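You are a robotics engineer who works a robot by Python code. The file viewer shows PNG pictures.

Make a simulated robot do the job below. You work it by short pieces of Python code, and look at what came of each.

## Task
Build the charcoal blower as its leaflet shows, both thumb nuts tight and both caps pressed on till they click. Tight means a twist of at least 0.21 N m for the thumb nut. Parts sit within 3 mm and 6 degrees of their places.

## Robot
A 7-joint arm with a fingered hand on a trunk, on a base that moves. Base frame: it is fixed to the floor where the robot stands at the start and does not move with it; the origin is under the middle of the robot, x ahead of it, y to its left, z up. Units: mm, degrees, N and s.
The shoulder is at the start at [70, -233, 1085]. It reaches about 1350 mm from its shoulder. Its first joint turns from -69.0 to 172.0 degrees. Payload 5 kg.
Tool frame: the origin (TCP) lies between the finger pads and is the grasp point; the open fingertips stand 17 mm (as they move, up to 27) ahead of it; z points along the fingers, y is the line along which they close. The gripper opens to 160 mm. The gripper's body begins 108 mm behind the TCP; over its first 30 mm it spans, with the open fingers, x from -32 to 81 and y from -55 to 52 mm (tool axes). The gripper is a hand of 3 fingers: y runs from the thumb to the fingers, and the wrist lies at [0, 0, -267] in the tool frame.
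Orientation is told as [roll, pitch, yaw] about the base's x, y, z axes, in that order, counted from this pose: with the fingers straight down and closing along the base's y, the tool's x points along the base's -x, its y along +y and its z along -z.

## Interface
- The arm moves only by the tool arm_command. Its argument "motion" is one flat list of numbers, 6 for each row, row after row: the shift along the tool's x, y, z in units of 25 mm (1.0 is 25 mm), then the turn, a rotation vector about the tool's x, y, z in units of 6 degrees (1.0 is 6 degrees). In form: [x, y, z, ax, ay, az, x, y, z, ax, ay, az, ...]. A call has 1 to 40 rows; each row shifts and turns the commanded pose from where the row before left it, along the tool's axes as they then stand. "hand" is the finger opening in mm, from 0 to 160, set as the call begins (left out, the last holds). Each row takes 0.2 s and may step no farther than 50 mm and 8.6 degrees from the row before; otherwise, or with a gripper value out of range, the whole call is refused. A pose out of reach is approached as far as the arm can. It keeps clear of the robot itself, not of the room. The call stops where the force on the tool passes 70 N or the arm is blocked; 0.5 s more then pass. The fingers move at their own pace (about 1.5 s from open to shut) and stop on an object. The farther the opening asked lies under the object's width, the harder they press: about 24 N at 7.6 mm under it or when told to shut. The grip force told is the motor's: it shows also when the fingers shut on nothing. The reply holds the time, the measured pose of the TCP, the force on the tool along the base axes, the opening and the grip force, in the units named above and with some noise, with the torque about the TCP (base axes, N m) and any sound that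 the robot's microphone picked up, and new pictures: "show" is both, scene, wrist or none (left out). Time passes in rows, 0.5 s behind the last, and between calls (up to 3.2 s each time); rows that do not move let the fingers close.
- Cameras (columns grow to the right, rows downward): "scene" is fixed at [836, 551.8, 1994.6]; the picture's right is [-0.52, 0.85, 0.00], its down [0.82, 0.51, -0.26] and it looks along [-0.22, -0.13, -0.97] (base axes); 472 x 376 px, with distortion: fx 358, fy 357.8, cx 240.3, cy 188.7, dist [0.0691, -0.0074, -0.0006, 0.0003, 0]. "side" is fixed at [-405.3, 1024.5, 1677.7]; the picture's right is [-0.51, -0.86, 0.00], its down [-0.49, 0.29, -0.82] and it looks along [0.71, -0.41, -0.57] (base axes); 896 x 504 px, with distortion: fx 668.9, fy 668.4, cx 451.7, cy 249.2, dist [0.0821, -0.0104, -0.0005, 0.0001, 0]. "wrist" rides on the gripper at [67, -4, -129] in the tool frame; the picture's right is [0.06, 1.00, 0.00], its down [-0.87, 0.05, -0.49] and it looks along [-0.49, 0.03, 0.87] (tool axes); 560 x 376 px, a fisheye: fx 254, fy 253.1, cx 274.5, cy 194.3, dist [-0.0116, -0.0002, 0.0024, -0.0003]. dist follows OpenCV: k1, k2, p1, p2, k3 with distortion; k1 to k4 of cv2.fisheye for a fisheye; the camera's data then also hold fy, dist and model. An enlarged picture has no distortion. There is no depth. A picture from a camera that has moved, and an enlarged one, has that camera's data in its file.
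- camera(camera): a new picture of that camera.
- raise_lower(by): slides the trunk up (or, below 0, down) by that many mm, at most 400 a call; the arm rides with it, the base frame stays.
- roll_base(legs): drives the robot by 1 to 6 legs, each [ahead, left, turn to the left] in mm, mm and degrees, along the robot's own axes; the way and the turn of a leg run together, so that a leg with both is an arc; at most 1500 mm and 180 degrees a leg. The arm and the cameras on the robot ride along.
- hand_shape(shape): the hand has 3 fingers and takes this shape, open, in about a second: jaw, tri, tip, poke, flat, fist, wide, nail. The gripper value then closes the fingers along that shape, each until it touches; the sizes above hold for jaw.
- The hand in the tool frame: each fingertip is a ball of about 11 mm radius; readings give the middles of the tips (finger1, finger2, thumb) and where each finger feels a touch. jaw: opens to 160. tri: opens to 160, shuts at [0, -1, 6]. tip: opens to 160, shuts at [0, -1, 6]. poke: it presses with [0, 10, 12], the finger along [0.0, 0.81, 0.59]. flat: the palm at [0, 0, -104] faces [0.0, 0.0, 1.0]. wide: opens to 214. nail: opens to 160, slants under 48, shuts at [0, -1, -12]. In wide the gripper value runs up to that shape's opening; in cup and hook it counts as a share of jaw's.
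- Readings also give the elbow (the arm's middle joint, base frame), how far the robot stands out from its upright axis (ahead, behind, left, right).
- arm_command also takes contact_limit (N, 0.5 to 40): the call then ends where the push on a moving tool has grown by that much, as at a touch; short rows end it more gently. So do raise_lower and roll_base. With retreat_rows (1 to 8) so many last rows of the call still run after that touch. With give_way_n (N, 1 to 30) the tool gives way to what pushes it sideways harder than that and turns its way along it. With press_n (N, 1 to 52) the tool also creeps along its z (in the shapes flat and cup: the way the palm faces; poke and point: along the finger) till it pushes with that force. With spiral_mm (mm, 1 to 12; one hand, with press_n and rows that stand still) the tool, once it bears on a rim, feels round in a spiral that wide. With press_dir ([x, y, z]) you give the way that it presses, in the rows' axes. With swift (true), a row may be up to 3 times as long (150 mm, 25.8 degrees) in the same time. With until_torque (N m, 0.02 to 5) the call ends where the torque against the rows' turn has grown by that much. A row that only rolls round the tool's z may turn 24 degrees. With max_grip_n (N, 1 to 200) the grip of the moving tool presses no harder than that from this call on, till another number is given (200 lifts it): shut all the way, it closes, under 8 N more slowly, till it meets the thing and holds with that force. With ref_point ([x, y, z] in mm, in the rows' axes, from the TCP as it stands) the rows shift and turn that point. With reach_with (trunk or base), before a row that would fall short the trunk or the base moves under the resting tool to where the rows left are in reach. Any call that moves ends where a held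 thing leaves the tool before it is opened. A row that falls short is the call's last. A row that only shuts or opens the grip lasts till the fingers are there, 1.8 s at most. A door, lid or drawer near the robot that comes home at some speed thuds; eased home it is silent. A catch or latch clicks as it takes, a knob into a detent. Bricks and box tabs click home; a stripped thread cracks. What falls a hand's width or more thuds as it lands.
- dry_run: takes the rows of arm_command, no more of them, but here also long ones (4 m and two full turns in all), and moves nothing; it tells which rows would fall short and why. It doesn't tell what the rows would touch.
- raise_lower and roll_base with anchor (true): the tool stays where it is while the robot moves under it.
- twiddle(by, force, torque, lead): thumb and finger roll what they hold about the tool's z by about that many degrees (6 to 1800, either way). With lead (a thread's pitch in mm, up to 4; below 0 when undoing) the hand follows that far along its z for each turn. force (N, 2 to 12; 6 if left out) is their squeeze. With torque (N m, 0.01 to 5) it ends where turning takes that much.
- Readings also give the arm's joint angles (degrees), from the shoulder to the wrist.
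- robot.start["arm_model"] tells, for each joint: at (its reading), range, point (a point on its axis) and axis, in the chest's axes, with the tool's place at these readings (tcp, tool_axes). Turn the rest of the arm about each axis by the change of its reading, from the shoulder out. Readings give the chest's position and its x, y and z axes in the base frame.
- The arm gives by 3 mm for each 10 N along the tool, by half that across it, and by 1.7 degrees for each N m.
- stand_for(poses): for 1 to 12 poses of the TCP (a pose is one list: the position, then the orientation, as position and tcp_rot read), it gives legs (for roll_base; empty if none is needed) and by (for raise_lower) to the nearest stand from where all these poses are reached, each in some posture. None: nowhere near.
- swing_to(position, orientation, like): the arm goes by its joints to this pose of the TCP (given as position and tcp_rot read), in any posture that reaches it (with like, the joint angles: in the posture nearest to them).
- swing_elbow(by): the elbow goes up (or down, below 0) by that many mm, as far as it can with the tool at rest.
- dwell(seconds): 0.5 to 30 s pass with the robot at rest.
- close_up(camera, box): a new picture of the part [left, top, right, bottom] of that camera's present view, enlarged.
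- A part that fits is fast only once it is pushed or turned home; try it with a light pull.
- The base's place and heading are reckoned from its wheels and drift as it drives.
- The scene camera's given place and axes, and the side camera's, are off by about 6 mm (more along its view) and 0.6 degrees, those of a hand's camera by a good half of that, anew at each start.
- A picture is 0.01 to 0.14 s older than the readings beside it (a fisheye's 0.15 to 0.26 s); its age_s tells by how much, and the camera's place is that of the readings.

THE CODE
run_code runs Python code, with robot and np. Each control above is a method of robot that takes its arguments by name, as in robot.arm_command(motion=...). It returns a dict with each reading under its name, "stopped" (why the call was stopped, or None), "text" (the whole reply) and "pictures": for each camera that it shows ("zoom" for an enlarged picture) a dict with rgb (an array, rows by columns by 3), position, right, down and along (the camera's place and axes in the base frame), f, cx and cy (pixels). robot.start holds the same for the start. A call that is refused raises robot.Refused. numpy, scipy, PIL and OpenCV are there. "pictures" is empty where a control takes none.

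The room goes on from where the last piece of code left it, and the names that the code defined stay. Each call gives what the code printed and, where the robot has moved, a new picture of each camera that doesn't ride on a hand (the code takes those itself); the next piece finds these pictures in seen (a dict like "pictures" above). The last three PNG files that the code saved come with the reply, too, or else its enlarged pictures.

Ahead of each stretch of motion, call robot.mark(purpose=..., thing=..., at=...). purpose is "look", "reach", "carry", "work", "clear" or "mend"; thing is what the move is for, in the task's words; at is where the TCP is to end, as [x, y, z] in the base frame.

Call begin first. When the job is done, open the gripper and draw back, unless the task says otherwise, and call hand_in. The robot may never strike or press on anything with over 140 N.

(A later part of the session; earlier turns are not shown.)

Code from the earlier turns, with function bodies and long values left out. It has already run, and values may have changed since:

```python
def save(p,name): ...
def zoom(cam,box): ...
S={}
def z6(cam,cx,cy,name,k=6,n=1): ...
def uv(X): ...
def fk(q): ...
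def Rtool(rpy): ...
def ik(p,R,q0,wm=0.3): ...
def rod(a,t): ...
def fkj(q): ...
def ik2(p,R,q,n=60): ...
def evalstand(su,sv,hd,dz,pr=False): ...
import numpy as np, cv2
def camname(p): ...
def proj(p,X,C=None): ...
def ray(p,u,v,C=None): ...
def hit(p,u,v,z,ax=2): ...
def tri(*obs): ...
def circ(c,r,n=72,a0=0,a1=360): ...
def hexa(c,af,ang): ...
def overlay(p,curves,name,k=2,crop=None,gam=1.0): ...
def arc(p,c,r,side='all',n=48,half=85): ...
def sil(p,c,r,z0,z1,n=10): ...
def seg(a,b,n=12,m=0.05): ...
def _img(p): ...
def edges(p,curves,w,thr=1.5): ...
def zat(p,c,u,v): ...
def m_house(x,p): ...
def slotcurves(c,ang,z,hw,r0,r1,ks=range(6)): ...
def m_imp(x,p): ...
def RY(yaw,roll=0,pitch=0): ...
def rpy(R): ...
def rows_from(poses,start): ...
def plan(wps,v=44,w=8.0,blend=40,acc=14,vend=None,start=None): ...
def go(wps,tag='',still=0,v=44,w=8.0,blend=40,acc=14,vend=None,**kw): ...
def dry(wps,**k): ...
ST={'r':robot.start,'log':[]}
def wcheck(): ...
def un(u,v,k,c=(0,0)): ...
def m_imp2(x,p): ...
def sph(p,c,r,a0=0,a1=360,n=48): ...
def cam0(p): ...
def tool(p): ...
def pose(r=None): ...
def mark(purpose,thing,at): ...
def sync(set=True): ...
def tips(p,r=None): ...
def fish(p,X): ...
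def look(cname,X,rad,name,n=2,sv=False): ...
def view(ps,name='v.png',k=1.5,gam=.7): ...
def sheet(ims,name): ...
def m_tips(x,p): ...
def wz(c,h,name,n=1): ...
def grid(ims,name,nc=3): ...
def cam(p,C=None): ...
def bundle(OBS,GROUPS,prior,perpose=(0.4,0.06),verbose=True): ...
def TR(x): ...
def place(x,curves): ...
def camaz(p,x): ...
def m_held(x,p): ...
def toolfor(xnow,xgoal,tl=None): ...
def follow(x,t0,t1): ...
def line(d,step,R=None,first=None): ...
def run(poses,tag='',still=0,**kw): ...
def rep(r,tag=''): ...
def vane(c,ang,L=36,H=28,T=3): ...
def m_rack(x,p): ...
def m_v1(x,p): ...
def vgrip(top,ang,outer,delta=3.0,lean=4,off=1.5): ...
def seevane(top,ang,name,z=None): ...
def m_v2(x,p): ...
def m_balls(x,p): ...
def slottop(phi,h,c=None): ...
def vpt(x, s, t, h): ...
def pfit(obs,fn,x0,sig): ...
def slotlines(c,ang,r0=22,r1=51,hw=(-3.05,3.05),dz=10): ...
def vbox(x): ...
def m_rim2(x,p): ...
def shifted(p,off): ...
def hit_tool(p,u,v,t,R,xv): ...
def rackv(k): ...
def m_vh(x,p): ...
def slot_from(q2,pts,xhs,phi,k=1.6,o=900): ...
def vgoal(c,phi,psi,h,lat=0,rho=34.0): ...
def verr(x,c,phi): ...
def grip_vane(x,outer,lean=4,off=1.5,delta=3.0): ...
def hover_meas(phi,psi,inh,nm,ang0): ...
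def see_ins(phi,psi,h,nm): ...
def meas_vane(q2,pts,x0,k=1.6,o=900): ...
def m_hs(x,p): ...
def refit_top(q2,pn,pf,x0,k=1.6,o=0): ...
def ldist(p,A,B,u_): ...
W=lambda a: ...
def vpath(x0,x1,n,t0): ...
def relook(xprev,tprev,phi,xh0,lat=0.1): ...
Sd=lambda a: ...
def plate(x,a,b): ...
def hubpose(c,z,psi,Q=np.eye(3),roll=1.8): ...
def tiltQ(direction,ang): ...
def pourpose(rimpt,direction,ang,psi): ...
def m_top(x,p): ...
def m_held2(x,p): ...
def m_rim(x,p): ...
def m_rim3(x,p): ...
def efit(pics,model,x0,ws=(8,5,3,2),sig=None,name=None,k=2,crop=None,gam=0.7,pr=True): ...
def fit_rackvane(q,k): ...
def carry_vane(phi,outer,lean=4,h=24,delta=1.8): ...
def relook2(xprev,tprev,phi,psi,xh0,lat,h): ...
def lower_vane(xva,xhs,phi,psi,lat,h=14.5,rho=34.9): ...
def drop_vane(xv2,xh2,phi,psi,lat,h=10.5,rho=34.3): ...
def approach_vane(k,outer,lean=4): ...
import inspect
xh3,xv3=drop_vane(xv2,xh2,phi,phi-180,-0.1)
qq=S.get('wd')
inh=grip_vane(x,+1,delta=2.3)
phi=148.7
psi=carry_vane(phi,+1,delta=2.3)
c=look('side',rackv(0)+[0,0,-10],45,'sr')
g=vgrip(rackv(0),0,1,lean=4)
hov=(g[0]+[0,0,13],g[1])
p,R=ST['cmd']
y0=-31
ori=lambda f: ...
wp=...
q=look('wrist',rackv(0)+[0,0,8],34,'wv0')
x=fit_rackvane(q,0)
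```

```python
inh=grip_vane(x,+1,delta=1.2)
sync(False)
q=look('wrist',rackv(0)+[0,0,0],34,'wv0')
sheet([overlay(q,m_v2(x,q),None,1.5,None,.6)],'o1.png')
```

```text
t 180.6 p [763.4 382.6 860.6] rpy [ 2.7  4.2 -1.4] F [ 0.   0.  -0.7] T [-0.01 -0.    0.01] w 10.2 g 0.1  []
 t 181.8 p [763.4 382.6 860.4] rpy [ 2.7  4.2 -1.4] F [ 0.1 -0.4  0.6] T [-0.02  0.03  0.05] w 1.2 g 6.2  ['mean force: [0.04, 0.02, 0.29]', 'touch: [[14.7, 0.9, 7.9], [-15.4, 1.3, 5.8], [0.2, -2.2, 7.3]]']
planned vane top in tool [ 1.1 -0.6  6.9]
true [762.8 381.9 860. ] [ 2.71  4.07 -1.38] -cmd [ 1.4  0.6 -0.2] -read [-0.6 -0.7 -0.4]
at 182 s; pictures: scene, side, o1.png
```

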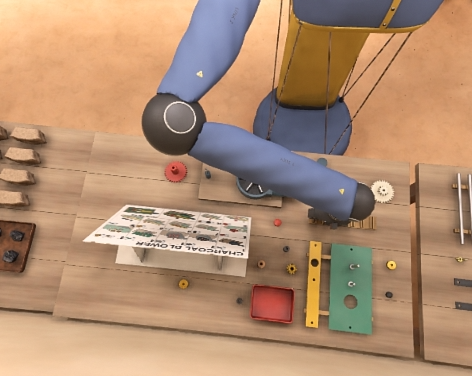

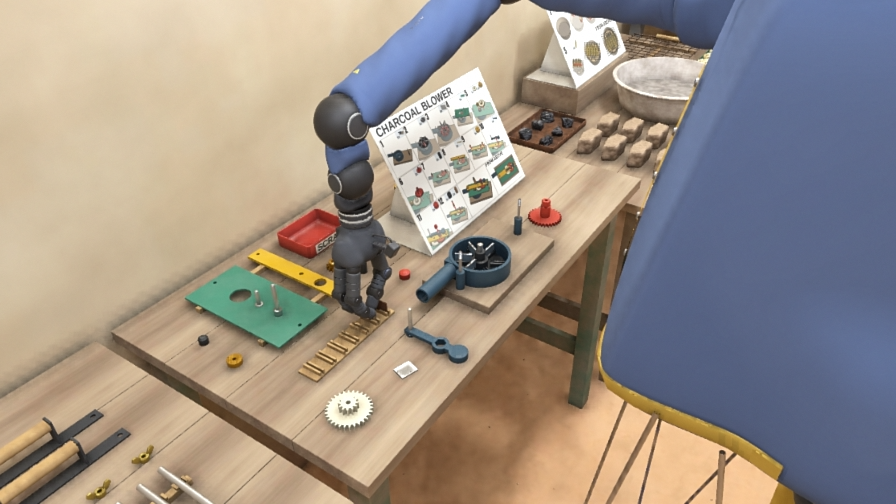

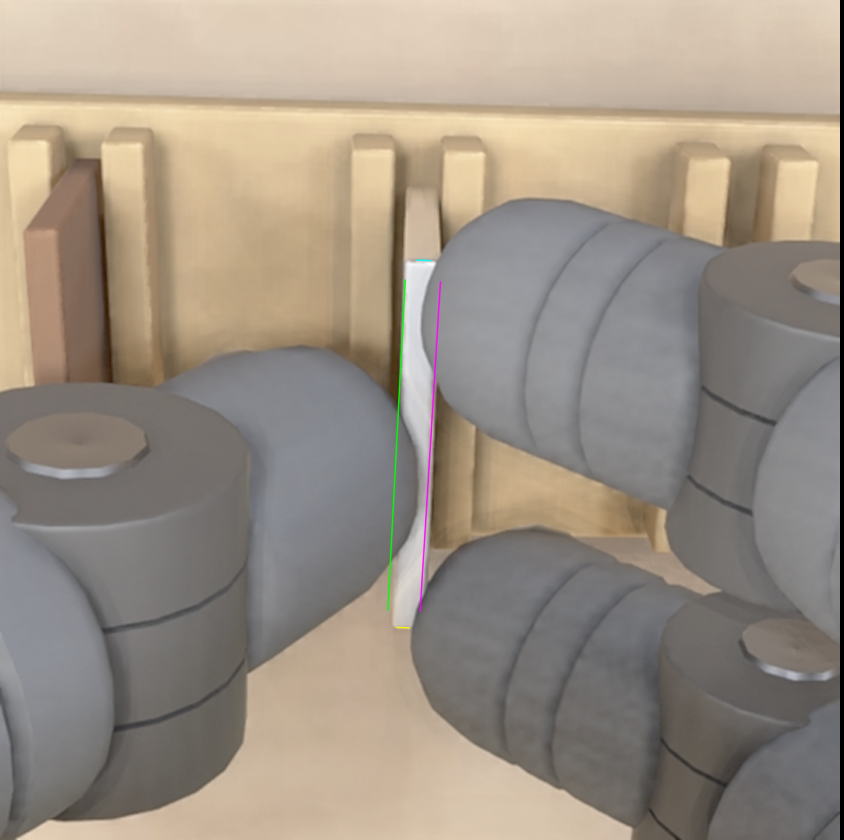

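```python
phi=148.5
psi=carry_vane(phi,+1,delta=1.0)
print(ST['r'].get('touch'))
q,q2,xhs,xva=hover_meas(phi,psi,np.array([0.4,-0.6,6.6]),'h5',28.4)
```

```text
t 185.5 p [632.  160.7 906.8] rpy [  2.4   3.8 -31.4] F [-0.1  0.3 -0.2] T [0.02 0.02 0.  ] w 0.6 g 5.9  ['mean force: [0.47, 0.05, -0.23]', 'touch: [[14.9, 0.1, 7.9], [-15.1, 1.4, 6.5], [0.0, -1.7, 7.0]]']
true [632.6 161.  907.2] [  2.5    3.77 -31.41] -cmd [-0.1  0.5 -0.6] -read [0.6 0.3 0.4]
[[14.9, 0.1, 7.9], [-15.1, 1.4, 6.5], [0.0, -1.7, 7.0]]
fit [658.77 144.35 848.42  27.53] n 174 med 0.25 inl 0.92
at 186 s; pictures: scene, side, v.png
```

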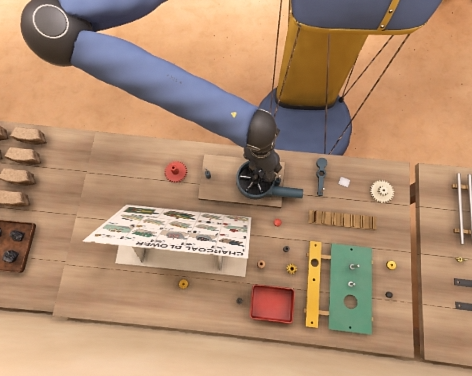

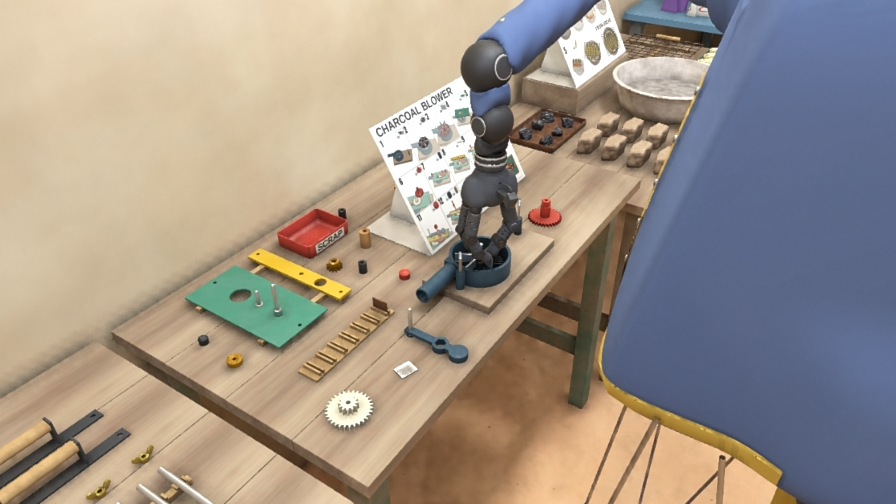

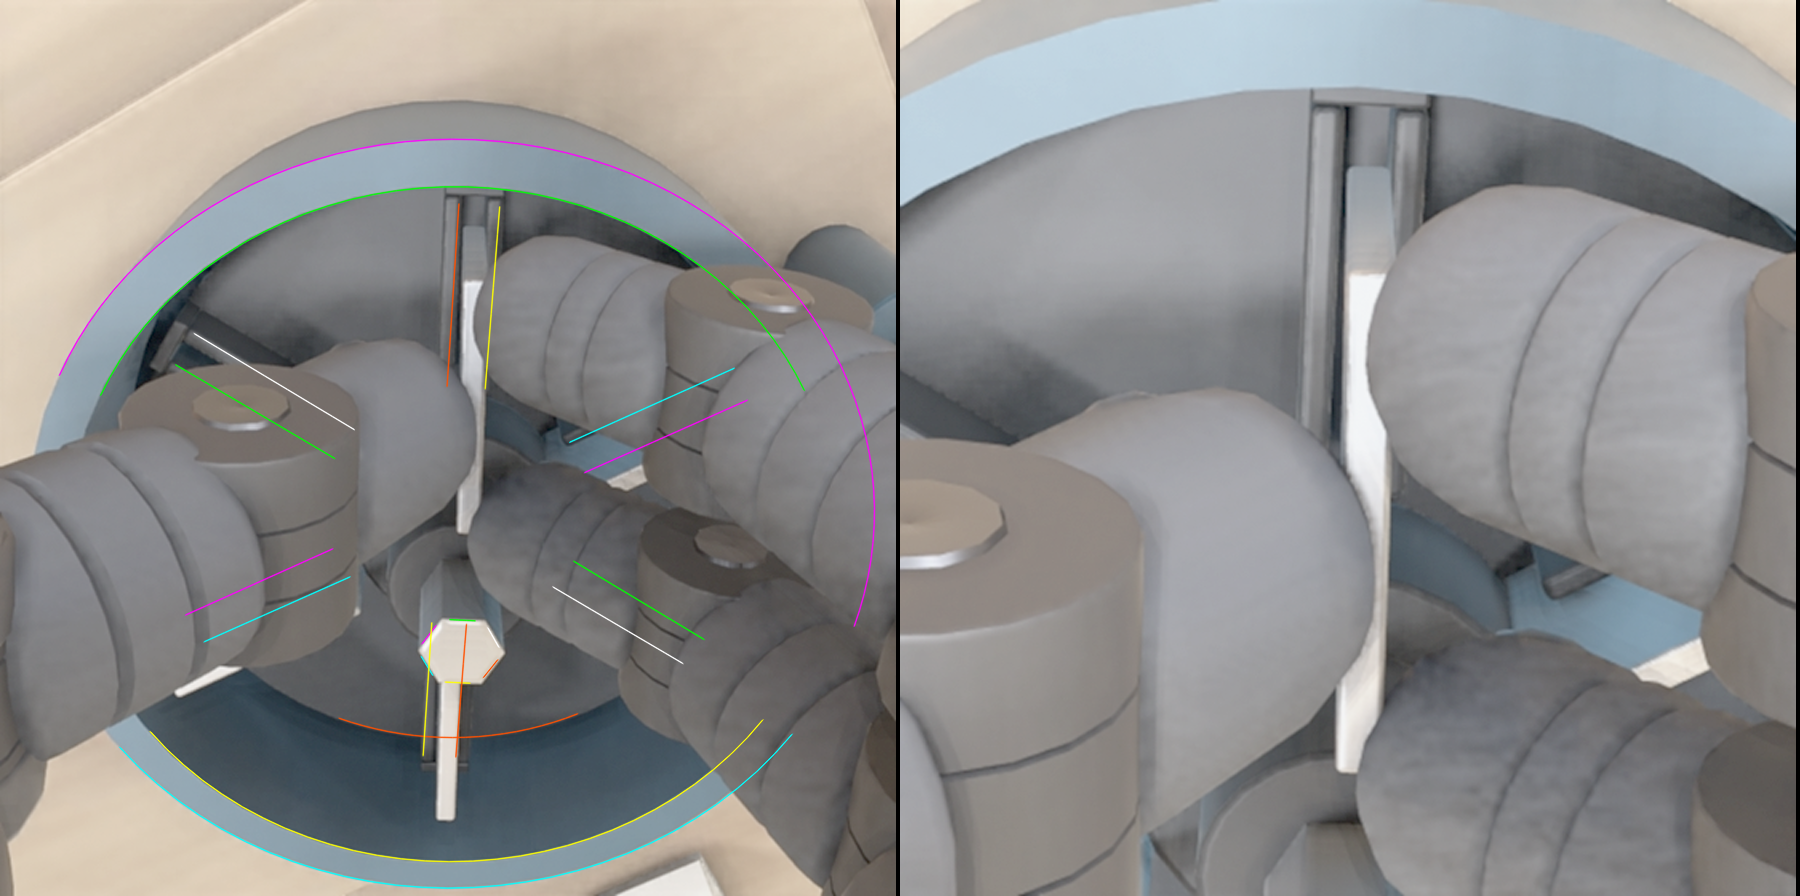

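```python
xva=meas_vane(q2,[(1348,271),(1349,167),(1389,168),(1337,771)],xva)
slot_from(q2,[(1328,110),(1411,112),(1317,420)],xhs,phi)
verr(xva,xhs,phi)
sl=slotlines(xhs,phi,dz=11)
sheet([overlay(q2,[],None,1.6,None,.55),overlay(q2,vbox(xva)+sl,None,1.6,None,.55)],'v.png')
```

```text
vane [629.87 161.99 900.57 -29.88   0.68  -0.52] [ 0.   0.1 -0.2 -0.1  0.2 -0.  -0.   0.1 -0.7  0.1 -0.1  0.4  0.2 -0.1]
 in tool [ 2.4 -0.9  6.7]
[(51.79, 2.98), (51.99, -3.28), (27.29, 2.72)]
 bottom end: radial 50.66 lateral 0.12 h 24.32
 bottom end: radial 16.97 lateral -0.83 h 24.39
at 186 s; pictures: v.png
```

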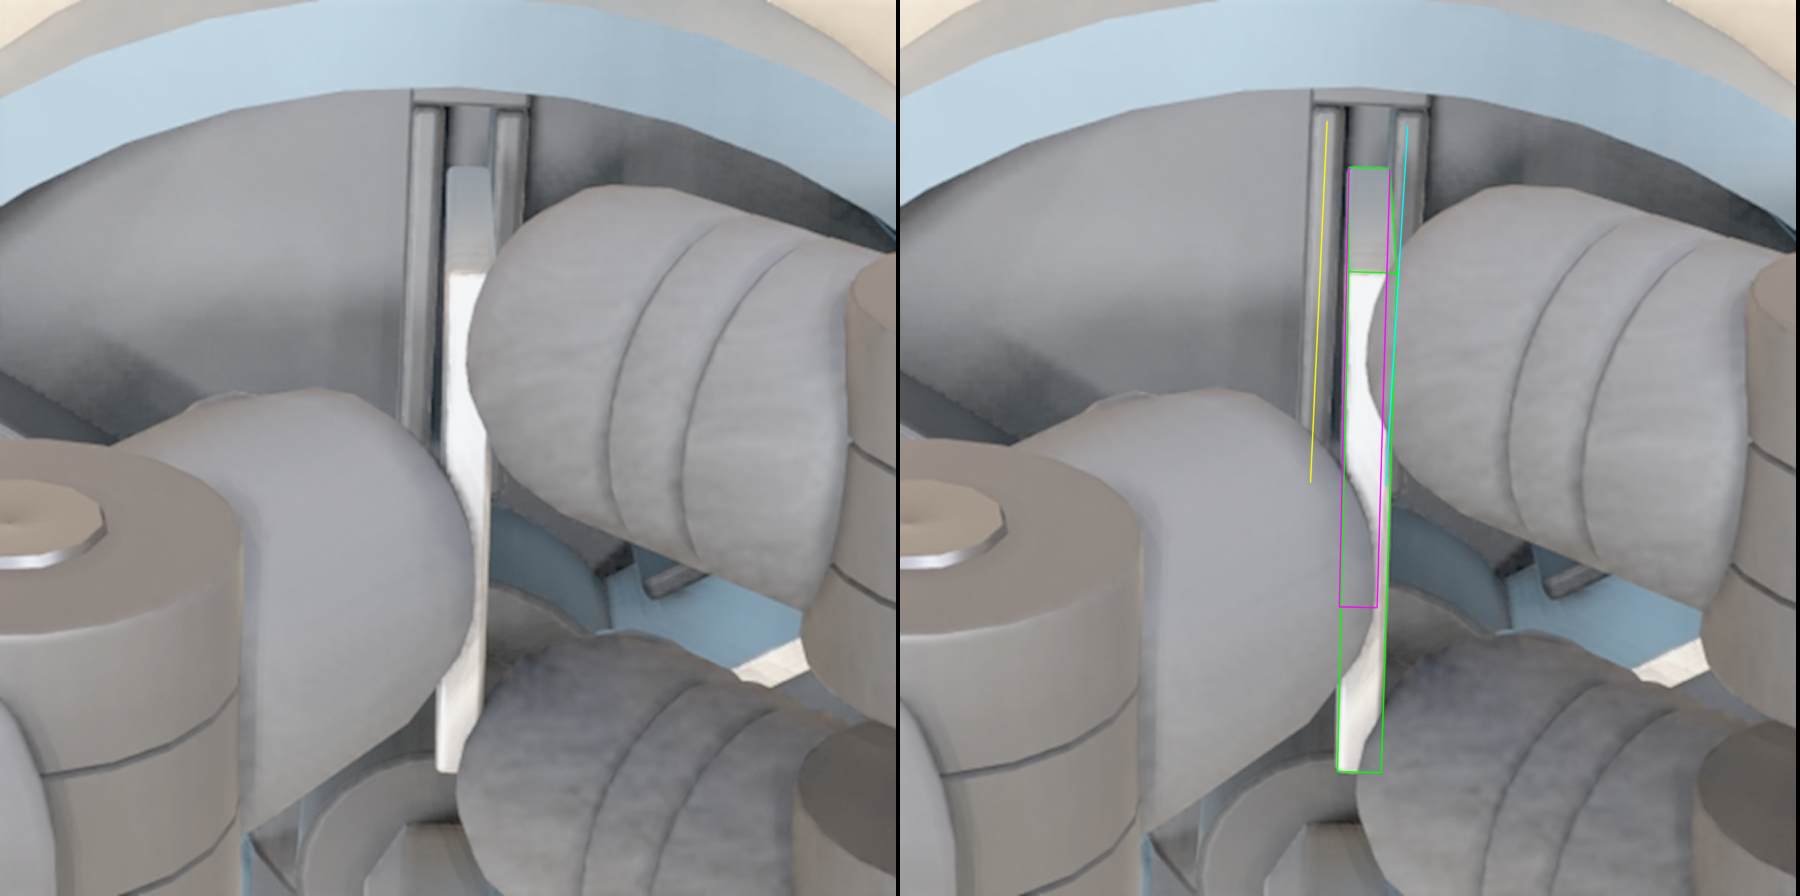

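```python
phi=148.8;lat=-0.4
q,q2,xh2,xv2=lower_vane(xva,xhs,phi,phi-180,lat,rho=35.0)
```

```text
t 187.4 p [632.3 162.8 898. ] rpy [  1.5   3.9 -32.9] F [ 0.1  1.4 -0.9] T [-0.03 -0.01  0.03] w 0.5 g 6.3  ['touch: [[14.6, 1.3, 7.9], [-15.4, 0.6, 5.8], [0.8, -1.8, 8.1]]']
true [632.5 160.7 899. ] [  1.65   4.03 -32.83] -cmd [ 0.6 -1.2  1.7] -read [ 0.2 -2.1  1. ]
fit [659.   142.79 849.47  27.52] n 166 med 0.26 inl 0.9
 bottom end: radial 51.78 lateral -0.94 h 15.18
 bottom end: radial 18.08 lateral -0.92 h 15.09
at 187 s; pictures: scene, side, v.png
```

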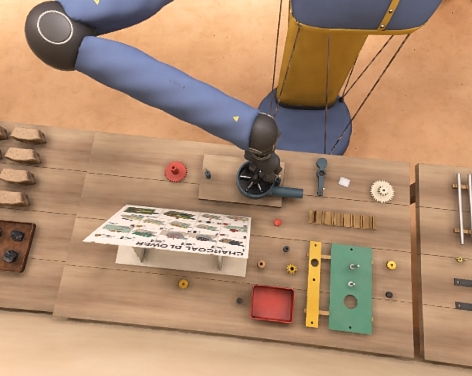

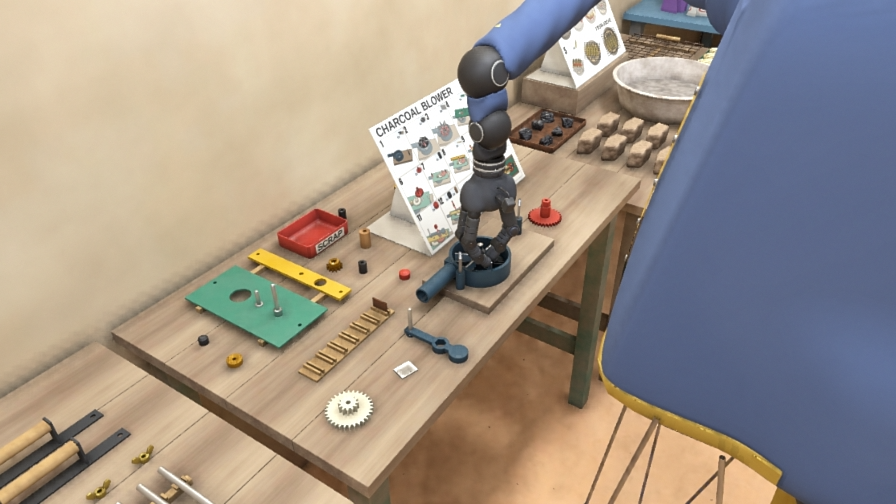

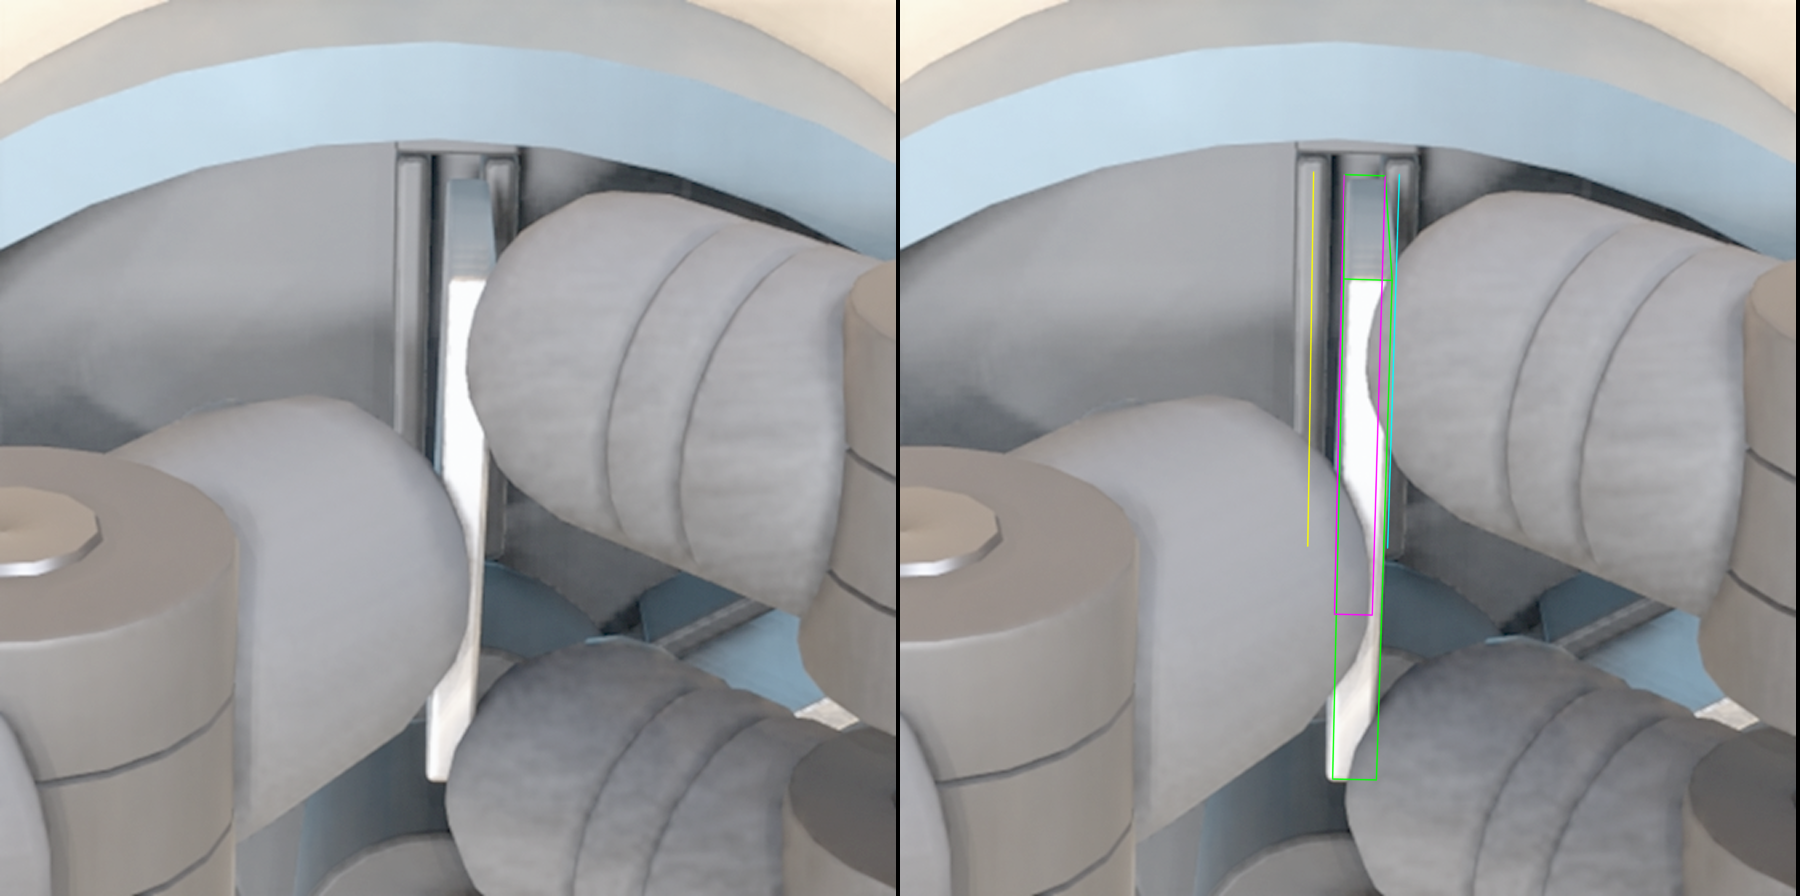

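```python
xv2=meas_vane(q2,[(1349,279),(1348,179),(1385,180),(1327,779)],xv2)
slot_from(q2,[(1312,158),(1401,159),(1306,420)],xh2,phi)
verr(xv2,xh2,phi)
xh3,xv3=drop_vane(xv2,xh2,phi,phi-180,-0.4,h=10.8,rho=34.5)
```

```text
vane [629.77 161.58 892.27 -32.39  -0.45  -0.09] [-0.   0.1 -0.7 -0.4  0.7  0.   0.   0.3  0.  -0.  -0.3 -0.3 -0.1 -0.4]
 in tool [ 2.3 -0.9  6.9]
[(51.95, 2.8), (52.06, -3.62), (32.21, 2.94)]
 bottom end: radial 51.42 lateral -1.12 h 14.91
 bottom end: radial 17.73 lateral -0.42 h 15.10
 t 189.0 p [633.2 161.8 893.4] rpy [  2.    4.4 -31.8] F [0.5 0.4 0.5] T [ 0.05 -0.   -0.02] w 0.5 g 6.4  ['touch: [[14.9, 1.1, 7.4], [-14.9, 0.8, 7.1], [0.1, -2.5, 7.5]]']
true [632.6 160.5 894.6] [  1.93   4.34 -31.76] -cmd [ 0.1  0.4 -0.2] -read [-0.7 -1.3  1.2]
fit [658.66 142.87 849.44  27.52] n 159 med 0.31 inl 0.8
 bottom end: radial 51.13 lateral -0.97 h 10.67
 bottom end: radial 17.43 lateral -0.89 h 10.67
 t 190.1 p [633.2 161.7 893.4] rpy [  2.    4.4 -31.8] F [ 0.6 -0.5  0.3] T [ 0.01 -0.    0.  ] w 4.8 g 0.1  ['mean force: [-0.18, 0.1, -0.3]']
at 190 s; pictures: scene, side, v.png, o1.png
```

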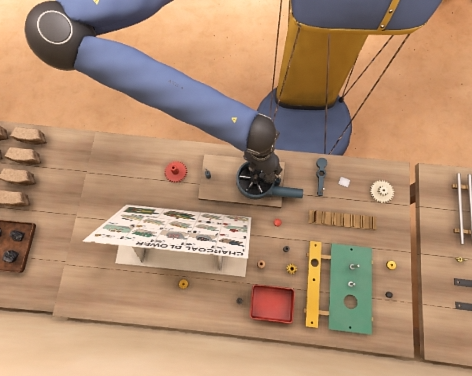

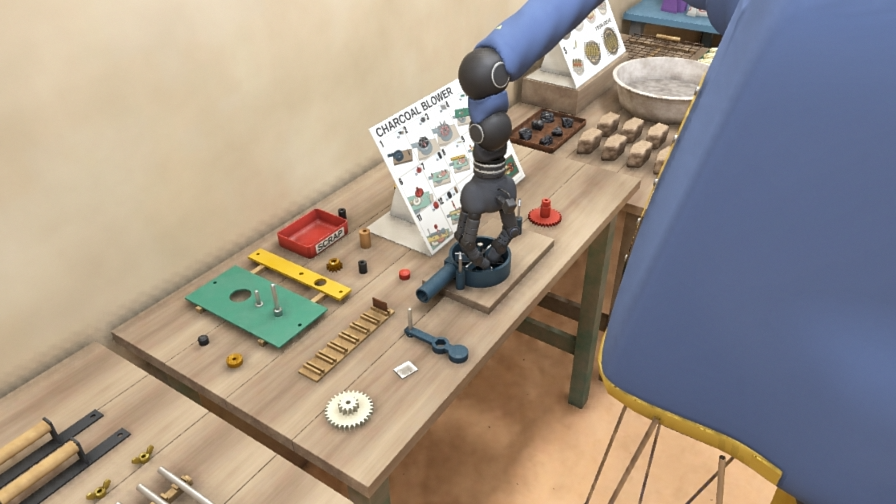

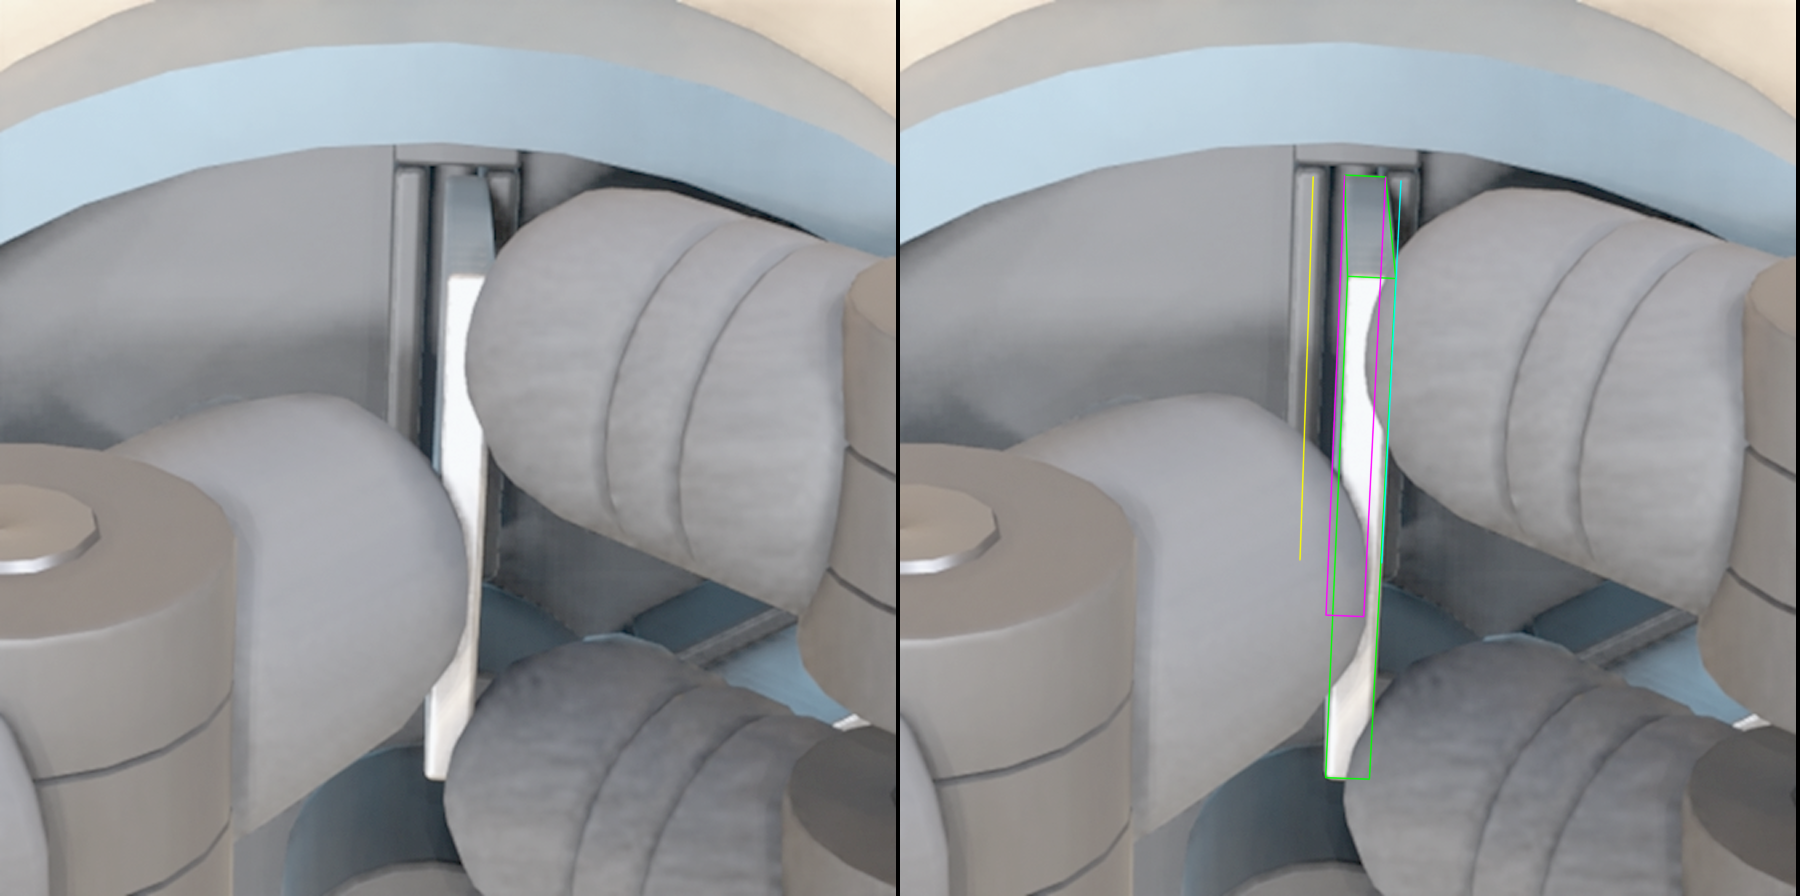

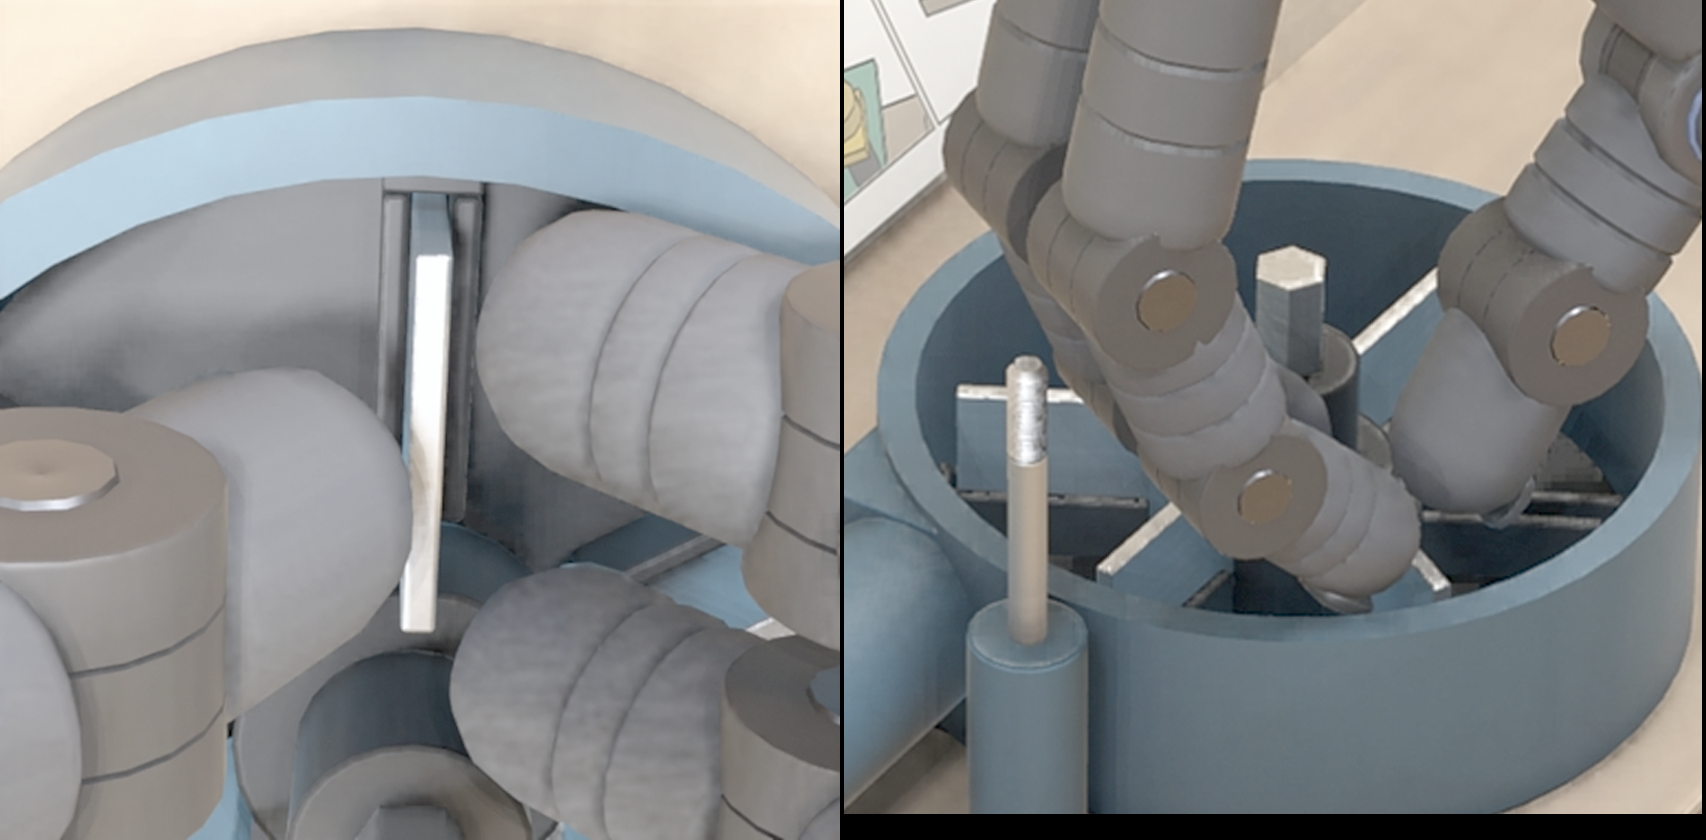

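```python
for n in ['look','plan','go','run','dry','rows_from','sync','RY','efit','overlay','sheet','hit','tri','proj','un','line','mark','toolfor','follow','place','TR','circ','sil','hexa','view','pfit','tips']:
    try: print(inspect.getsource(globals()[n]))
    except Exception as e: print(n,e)
a=look('side',[620,455,823],35,'s_flat');b=look('scene',[620,455,823],40,'c_flat');c=look('side',[650.3,-134.1,850],55,'s_gear2');d=look('scene',[650.3,-134.1,850],55,'c_gear2')
sheet([overlay(a,[],None,1,None,.8),overlay(b,[],None,1.3,None,.8)],'o1.png')
sheet([overlay(c,[],None,1.3,None,.7),overlay(d,[],None,1.6,None,.7)],'o2.png')
```

```text
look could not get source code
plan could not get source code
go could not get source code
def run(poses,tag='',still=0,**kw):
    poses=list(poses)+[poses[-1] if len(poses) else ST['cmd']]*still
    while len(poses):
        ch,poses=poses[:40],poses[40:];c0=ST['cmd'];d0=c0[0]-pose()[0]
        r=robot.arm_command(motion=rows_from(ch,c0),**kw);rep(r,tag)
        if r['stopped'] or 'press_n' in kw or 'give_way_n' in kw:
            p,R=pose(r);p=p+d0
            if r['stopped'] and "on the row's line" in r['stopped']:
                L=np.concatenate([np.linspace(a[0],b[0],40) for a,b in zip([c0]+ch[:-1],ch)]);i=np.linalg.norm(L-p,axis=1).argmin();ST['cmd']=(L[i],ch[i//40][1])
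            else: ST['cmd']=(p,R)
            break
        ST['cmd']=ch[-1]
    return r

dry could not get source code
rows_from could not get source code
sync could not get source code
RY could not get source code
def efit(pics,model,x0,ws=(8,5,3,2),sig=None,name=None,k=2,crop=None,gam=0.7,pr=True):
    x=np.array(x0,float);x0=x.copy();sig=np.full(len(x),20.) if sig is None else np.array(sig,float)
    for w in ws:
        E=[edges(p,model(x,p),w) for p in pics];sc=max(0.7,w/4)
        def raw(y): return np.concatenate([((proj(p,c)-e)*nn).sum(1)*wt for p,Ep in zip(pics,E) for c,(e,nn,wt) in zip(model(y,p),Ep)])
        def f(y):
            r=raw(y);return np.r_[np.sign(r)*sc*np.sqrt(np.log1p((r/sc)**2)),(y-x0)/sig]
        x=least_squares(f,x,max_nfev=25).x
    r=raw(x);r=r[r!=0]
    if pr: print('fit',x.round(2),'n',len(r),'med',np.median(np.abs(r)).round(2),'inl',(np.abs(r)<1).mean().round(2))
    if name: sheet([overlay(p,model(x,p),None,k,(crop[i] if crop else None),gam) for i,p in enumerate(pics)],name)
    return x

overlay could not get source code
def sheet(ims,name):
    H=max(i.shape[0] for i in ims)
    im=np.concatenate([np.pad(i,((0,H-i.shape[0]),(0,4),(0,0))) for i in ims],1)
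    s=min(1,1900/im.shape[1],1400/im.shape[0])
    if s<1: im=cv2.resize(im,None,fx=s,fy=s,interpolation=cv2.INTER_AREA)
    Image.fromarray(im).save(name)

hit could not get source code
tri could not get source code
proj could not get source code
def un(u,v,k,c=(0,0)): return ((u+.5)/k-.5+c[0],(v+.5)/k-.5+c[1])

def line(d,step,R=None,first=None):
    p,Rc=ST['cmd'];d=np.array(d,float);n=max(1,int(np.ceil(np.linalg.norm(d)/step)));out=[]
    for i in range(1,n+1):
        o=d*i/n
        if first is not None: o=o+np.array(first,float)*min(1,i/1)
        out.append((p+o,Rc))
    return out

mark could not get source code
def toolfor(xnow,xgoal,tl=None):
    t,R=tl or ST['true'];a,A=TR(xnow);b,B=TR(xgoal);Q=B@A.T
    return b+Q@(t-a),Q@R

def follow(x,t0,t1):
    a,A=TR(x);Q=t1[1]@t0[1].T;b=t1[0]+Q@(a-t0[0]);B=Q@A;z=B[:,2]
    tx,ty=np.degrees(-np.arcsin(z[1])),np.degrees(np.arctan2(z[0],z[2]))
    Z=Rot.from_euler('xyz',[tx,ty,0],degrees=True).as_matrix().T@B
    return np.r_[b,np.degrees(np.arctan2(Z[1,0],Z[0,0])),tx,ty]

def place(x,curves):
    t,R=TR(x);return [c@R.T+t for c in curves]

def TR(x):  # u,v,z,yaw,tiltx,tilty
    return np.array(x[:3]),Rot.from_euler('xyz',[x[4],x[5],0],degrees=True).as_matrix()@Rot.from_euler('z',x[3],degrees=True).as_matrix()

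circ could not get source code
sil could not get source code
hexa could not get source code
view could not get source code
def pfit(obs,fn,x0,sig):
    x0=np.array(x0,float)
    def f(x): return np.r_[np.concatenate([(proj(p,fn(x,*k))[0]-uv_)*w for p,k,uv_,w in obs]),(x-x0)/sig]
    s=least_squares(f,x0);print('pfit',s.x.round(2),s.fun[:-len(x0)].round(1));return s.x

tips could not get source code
at 190 s; pictures: o1.png, o2.png
```

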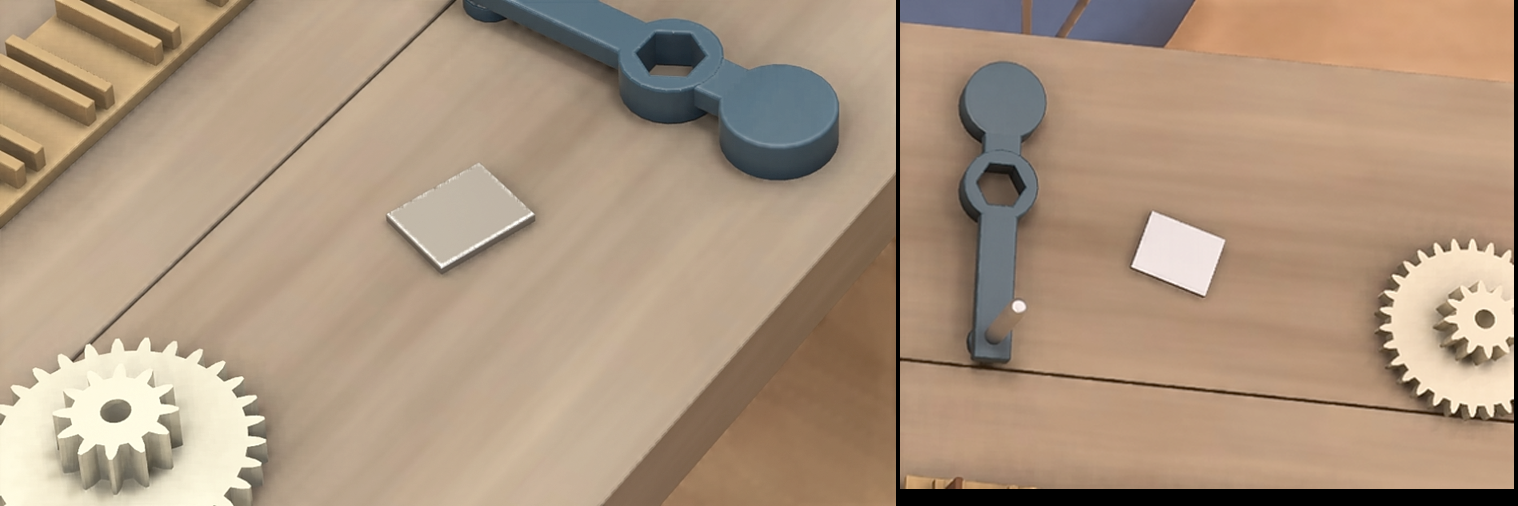

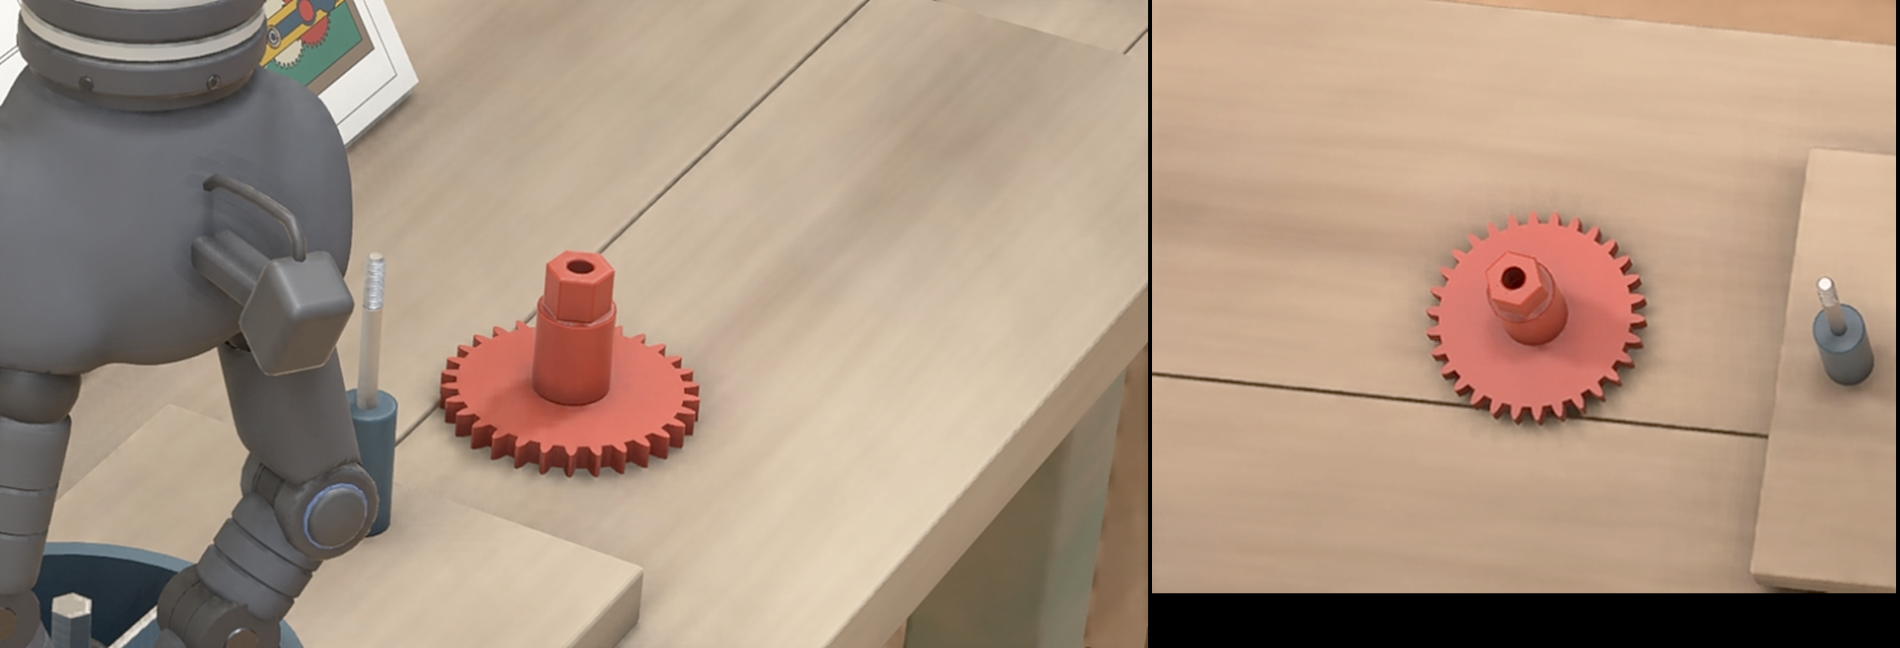

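```python
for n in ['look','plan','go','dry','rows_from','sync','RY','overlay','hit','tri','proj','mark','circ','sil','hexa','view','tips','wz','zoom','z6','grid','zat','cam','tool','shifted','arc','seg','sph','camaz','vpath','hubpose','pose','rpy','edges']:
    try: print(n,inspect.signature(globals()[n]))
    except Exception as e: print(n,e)
cs=[(388,215),(479,164),(535,215),(443,266)];cc=[(1206,293),(1132,265),(1152,211),(1225,240)]
V=[]
for s_,c_ in zip(cs,cc):
    A=hit(a,*s_,824.4);B=hit(b,*un(c_[0]-900,c_[1],1.3),824.4);print(A.round(1),B.round(1));V.append((A+B)/2)
V=np.array(V);print(V.mean(0),[np.linalg.norm(V[i]-V[i-1]).round(1) for i in range(4)],np.degrees(np.arctan2(*(V[0]-V[1]+V[3]-V[2])[1::-1])))
print(c['rgb'].shape,d['rgb'].shape)
print(ST['r']['text'])
```

```text
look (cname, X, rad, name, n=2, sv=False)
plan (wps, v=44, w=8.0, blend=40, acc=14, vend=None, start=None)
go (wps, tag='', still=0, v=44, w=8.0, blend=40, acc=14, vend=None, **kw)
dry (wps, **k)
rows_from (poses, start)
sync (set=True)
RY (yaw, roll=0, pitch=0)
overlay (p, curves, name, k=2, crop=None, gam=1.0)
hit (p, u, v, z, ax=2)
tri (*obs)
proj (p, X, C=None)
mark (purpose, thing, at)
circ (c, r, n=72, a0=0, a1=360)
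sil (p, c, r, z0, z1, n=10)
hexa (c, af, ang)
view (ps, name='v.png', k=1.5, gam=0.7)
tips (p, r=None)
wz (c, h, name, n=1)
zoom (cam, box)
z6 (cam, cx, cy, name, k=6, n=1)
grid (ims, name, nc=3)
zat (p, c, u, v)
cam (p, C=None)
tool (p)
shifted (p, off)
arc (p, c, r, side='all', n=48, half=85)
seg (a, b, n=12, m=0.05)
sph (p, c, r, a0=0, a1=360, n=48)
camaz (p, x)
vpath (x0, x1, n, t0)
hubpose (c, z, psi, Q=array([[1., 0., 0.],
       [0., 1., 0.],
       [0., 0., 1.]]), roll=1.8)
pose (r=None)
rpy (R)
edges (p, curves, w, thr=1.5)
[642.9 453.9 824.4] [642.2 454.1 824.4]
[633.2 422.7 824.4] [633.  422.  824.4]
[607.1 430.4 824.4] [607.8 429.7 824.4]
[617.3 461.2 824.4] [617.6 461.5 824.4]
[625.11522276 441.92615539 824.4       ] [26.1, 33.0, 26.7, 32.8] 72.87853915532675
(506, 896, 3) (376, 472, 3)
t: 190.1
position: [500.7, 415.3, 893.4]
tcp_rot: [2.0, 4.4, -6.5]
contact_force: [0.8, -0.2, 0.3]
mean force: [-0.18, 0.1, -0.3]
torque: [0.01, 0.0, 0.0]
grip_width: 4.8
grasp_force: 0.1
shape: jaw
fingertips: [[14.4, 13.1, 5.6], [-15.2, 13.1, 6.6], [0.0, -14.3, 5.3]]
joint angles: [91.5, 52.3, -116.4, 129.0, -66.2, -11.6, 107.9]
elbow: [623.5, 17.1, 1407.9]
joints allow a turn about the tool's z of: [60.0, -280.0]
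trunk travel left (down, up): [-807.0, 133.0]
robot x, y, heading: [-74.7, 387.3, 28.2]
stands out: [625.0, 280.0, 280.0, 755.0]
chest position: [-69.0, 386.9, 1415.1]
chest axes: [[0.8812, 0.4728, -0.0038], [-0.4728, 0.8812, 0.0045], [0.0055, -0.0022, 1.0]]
at 190 s; pictures: none, as the robot has not moved
```

```python
def m_rg(x,p):
    c=np.array([x[0],x[1],x[2]]);H=hexa(c,x[4],x[3])
    return H+[circ(c,x[5],24)] if isinstance(H,list) else [H,circ(c,x[5],24)]
print(type(hexa(np.zeros(3),17,0)),np.array(hexa(np.zeros(3),17,0))[:,0].round(1) if isinstance(hexa(np.zeros(3),17,0),list) else hexa(np.zeros(3),17,0))
for pt in [(1539,275),(1527,253),(1500,256),(1487,279),(1500,301),(1527,299)]:
    X=hit(d,*un(pt[0]-1152,pt[1],1.6),870.8);print(X.round(1))
def Rh(al,th):
    al,th=np.radians([al,th]);z=np.array([np.cos(al)*np.cos(th),np.sin(al)*np.cos(th),-np.sin(th)]);y=np.array([-np.cos(al)*np.sin(th),-np.sin(al)*np.sin(th),-np.cos(th)])
    return np.c_[np.cross(y,z),y,z]
G=np.array([650.3,-134.1,870.8])
for al in(-30,0,30,60,90):
    dd=np.array([np.cos(np.radians(al)),np.sin(np.radians(al)),0])
    wp=[(np.array([633,162,990.]),RY(-32)),(np.array([625,442,900.]),RY(73)),(np.array([640,150,1000.]),RY((73+al+90)/2)),(G+[0,0,60],RY(al+90)),(G+[0,0,60]-30*dd,Rh(al,55)),(G+[0,0,20]-45*dd,Rh(al,20)),(G-17*dd,Rh(al,20))]
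    r=robot.dry_run(motion=rows_from(wp,ST['cmd']));print(al,r['text'][:400])
```

```text
<class 'numpy.ndarray'> [[ 9.81495458  0.          0.        ]
 [ 4.90747729  8.5         0.        ]
 [-4.90747729  8.5         0.        ]
 [-9.81495458  0.          0.        ]
 [-4.90747729 -8.5         0.        ]
 [ 4.90747729 -8.5         0.        ]
 [ 9.81495458 -0.          0.        ]]
[ 646.8 -127.2  870.8]
[ 639.4 -132.5  870.8]
[ 641.5 -141.5  870.8]
[ 650.1 -144.6  870.8]
[ 657.5 -139.   870.8]
[ 655.8 -130.   870.8]
-30 would fall short: row 6, 7 (row 6: the arm can't take that pose from this posture; short by 32.0 mm and 26.0 degrees; another posture of the arm reaches the last pose; with reach_with the robot looks for a place from which the rows are in reach)
fingertips at the last pose, as now bent (base frame): [[624.0, 144.0, 855.0], [627.0, 174.0, 856.0], [634.0, 158.0, 881.0]]
0 every row is in reach
fingertips at the last pose, as now bent (base frame): [[634.0, 137.0, 856.0], [621.0, 164.0, 856.0], [635.0, 154.0, 881.0]]
30 every row is in reach
fingertips at the last pose, as now bent (base frame): [[645.0, 136.0, 856.0], [620.0, 153.0, 856.0], [637.0, 151.0, 881.0]]
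60 every row is in reach
fingertips at the last pose, as now bent (base frame): [[655.0, 141.0, 856.0], [625.0, 143.0, 855.0], [641.0, 150.0, 881.0]]
90 every row is in reach
fingertips at the last pose, as now bent (base frame): [[662.0, 150.0, 856.0], [635.0, 137.0, 856.0], [645.0, 151.0, 881.0]]
at 190 s; pictures: scene, side
```

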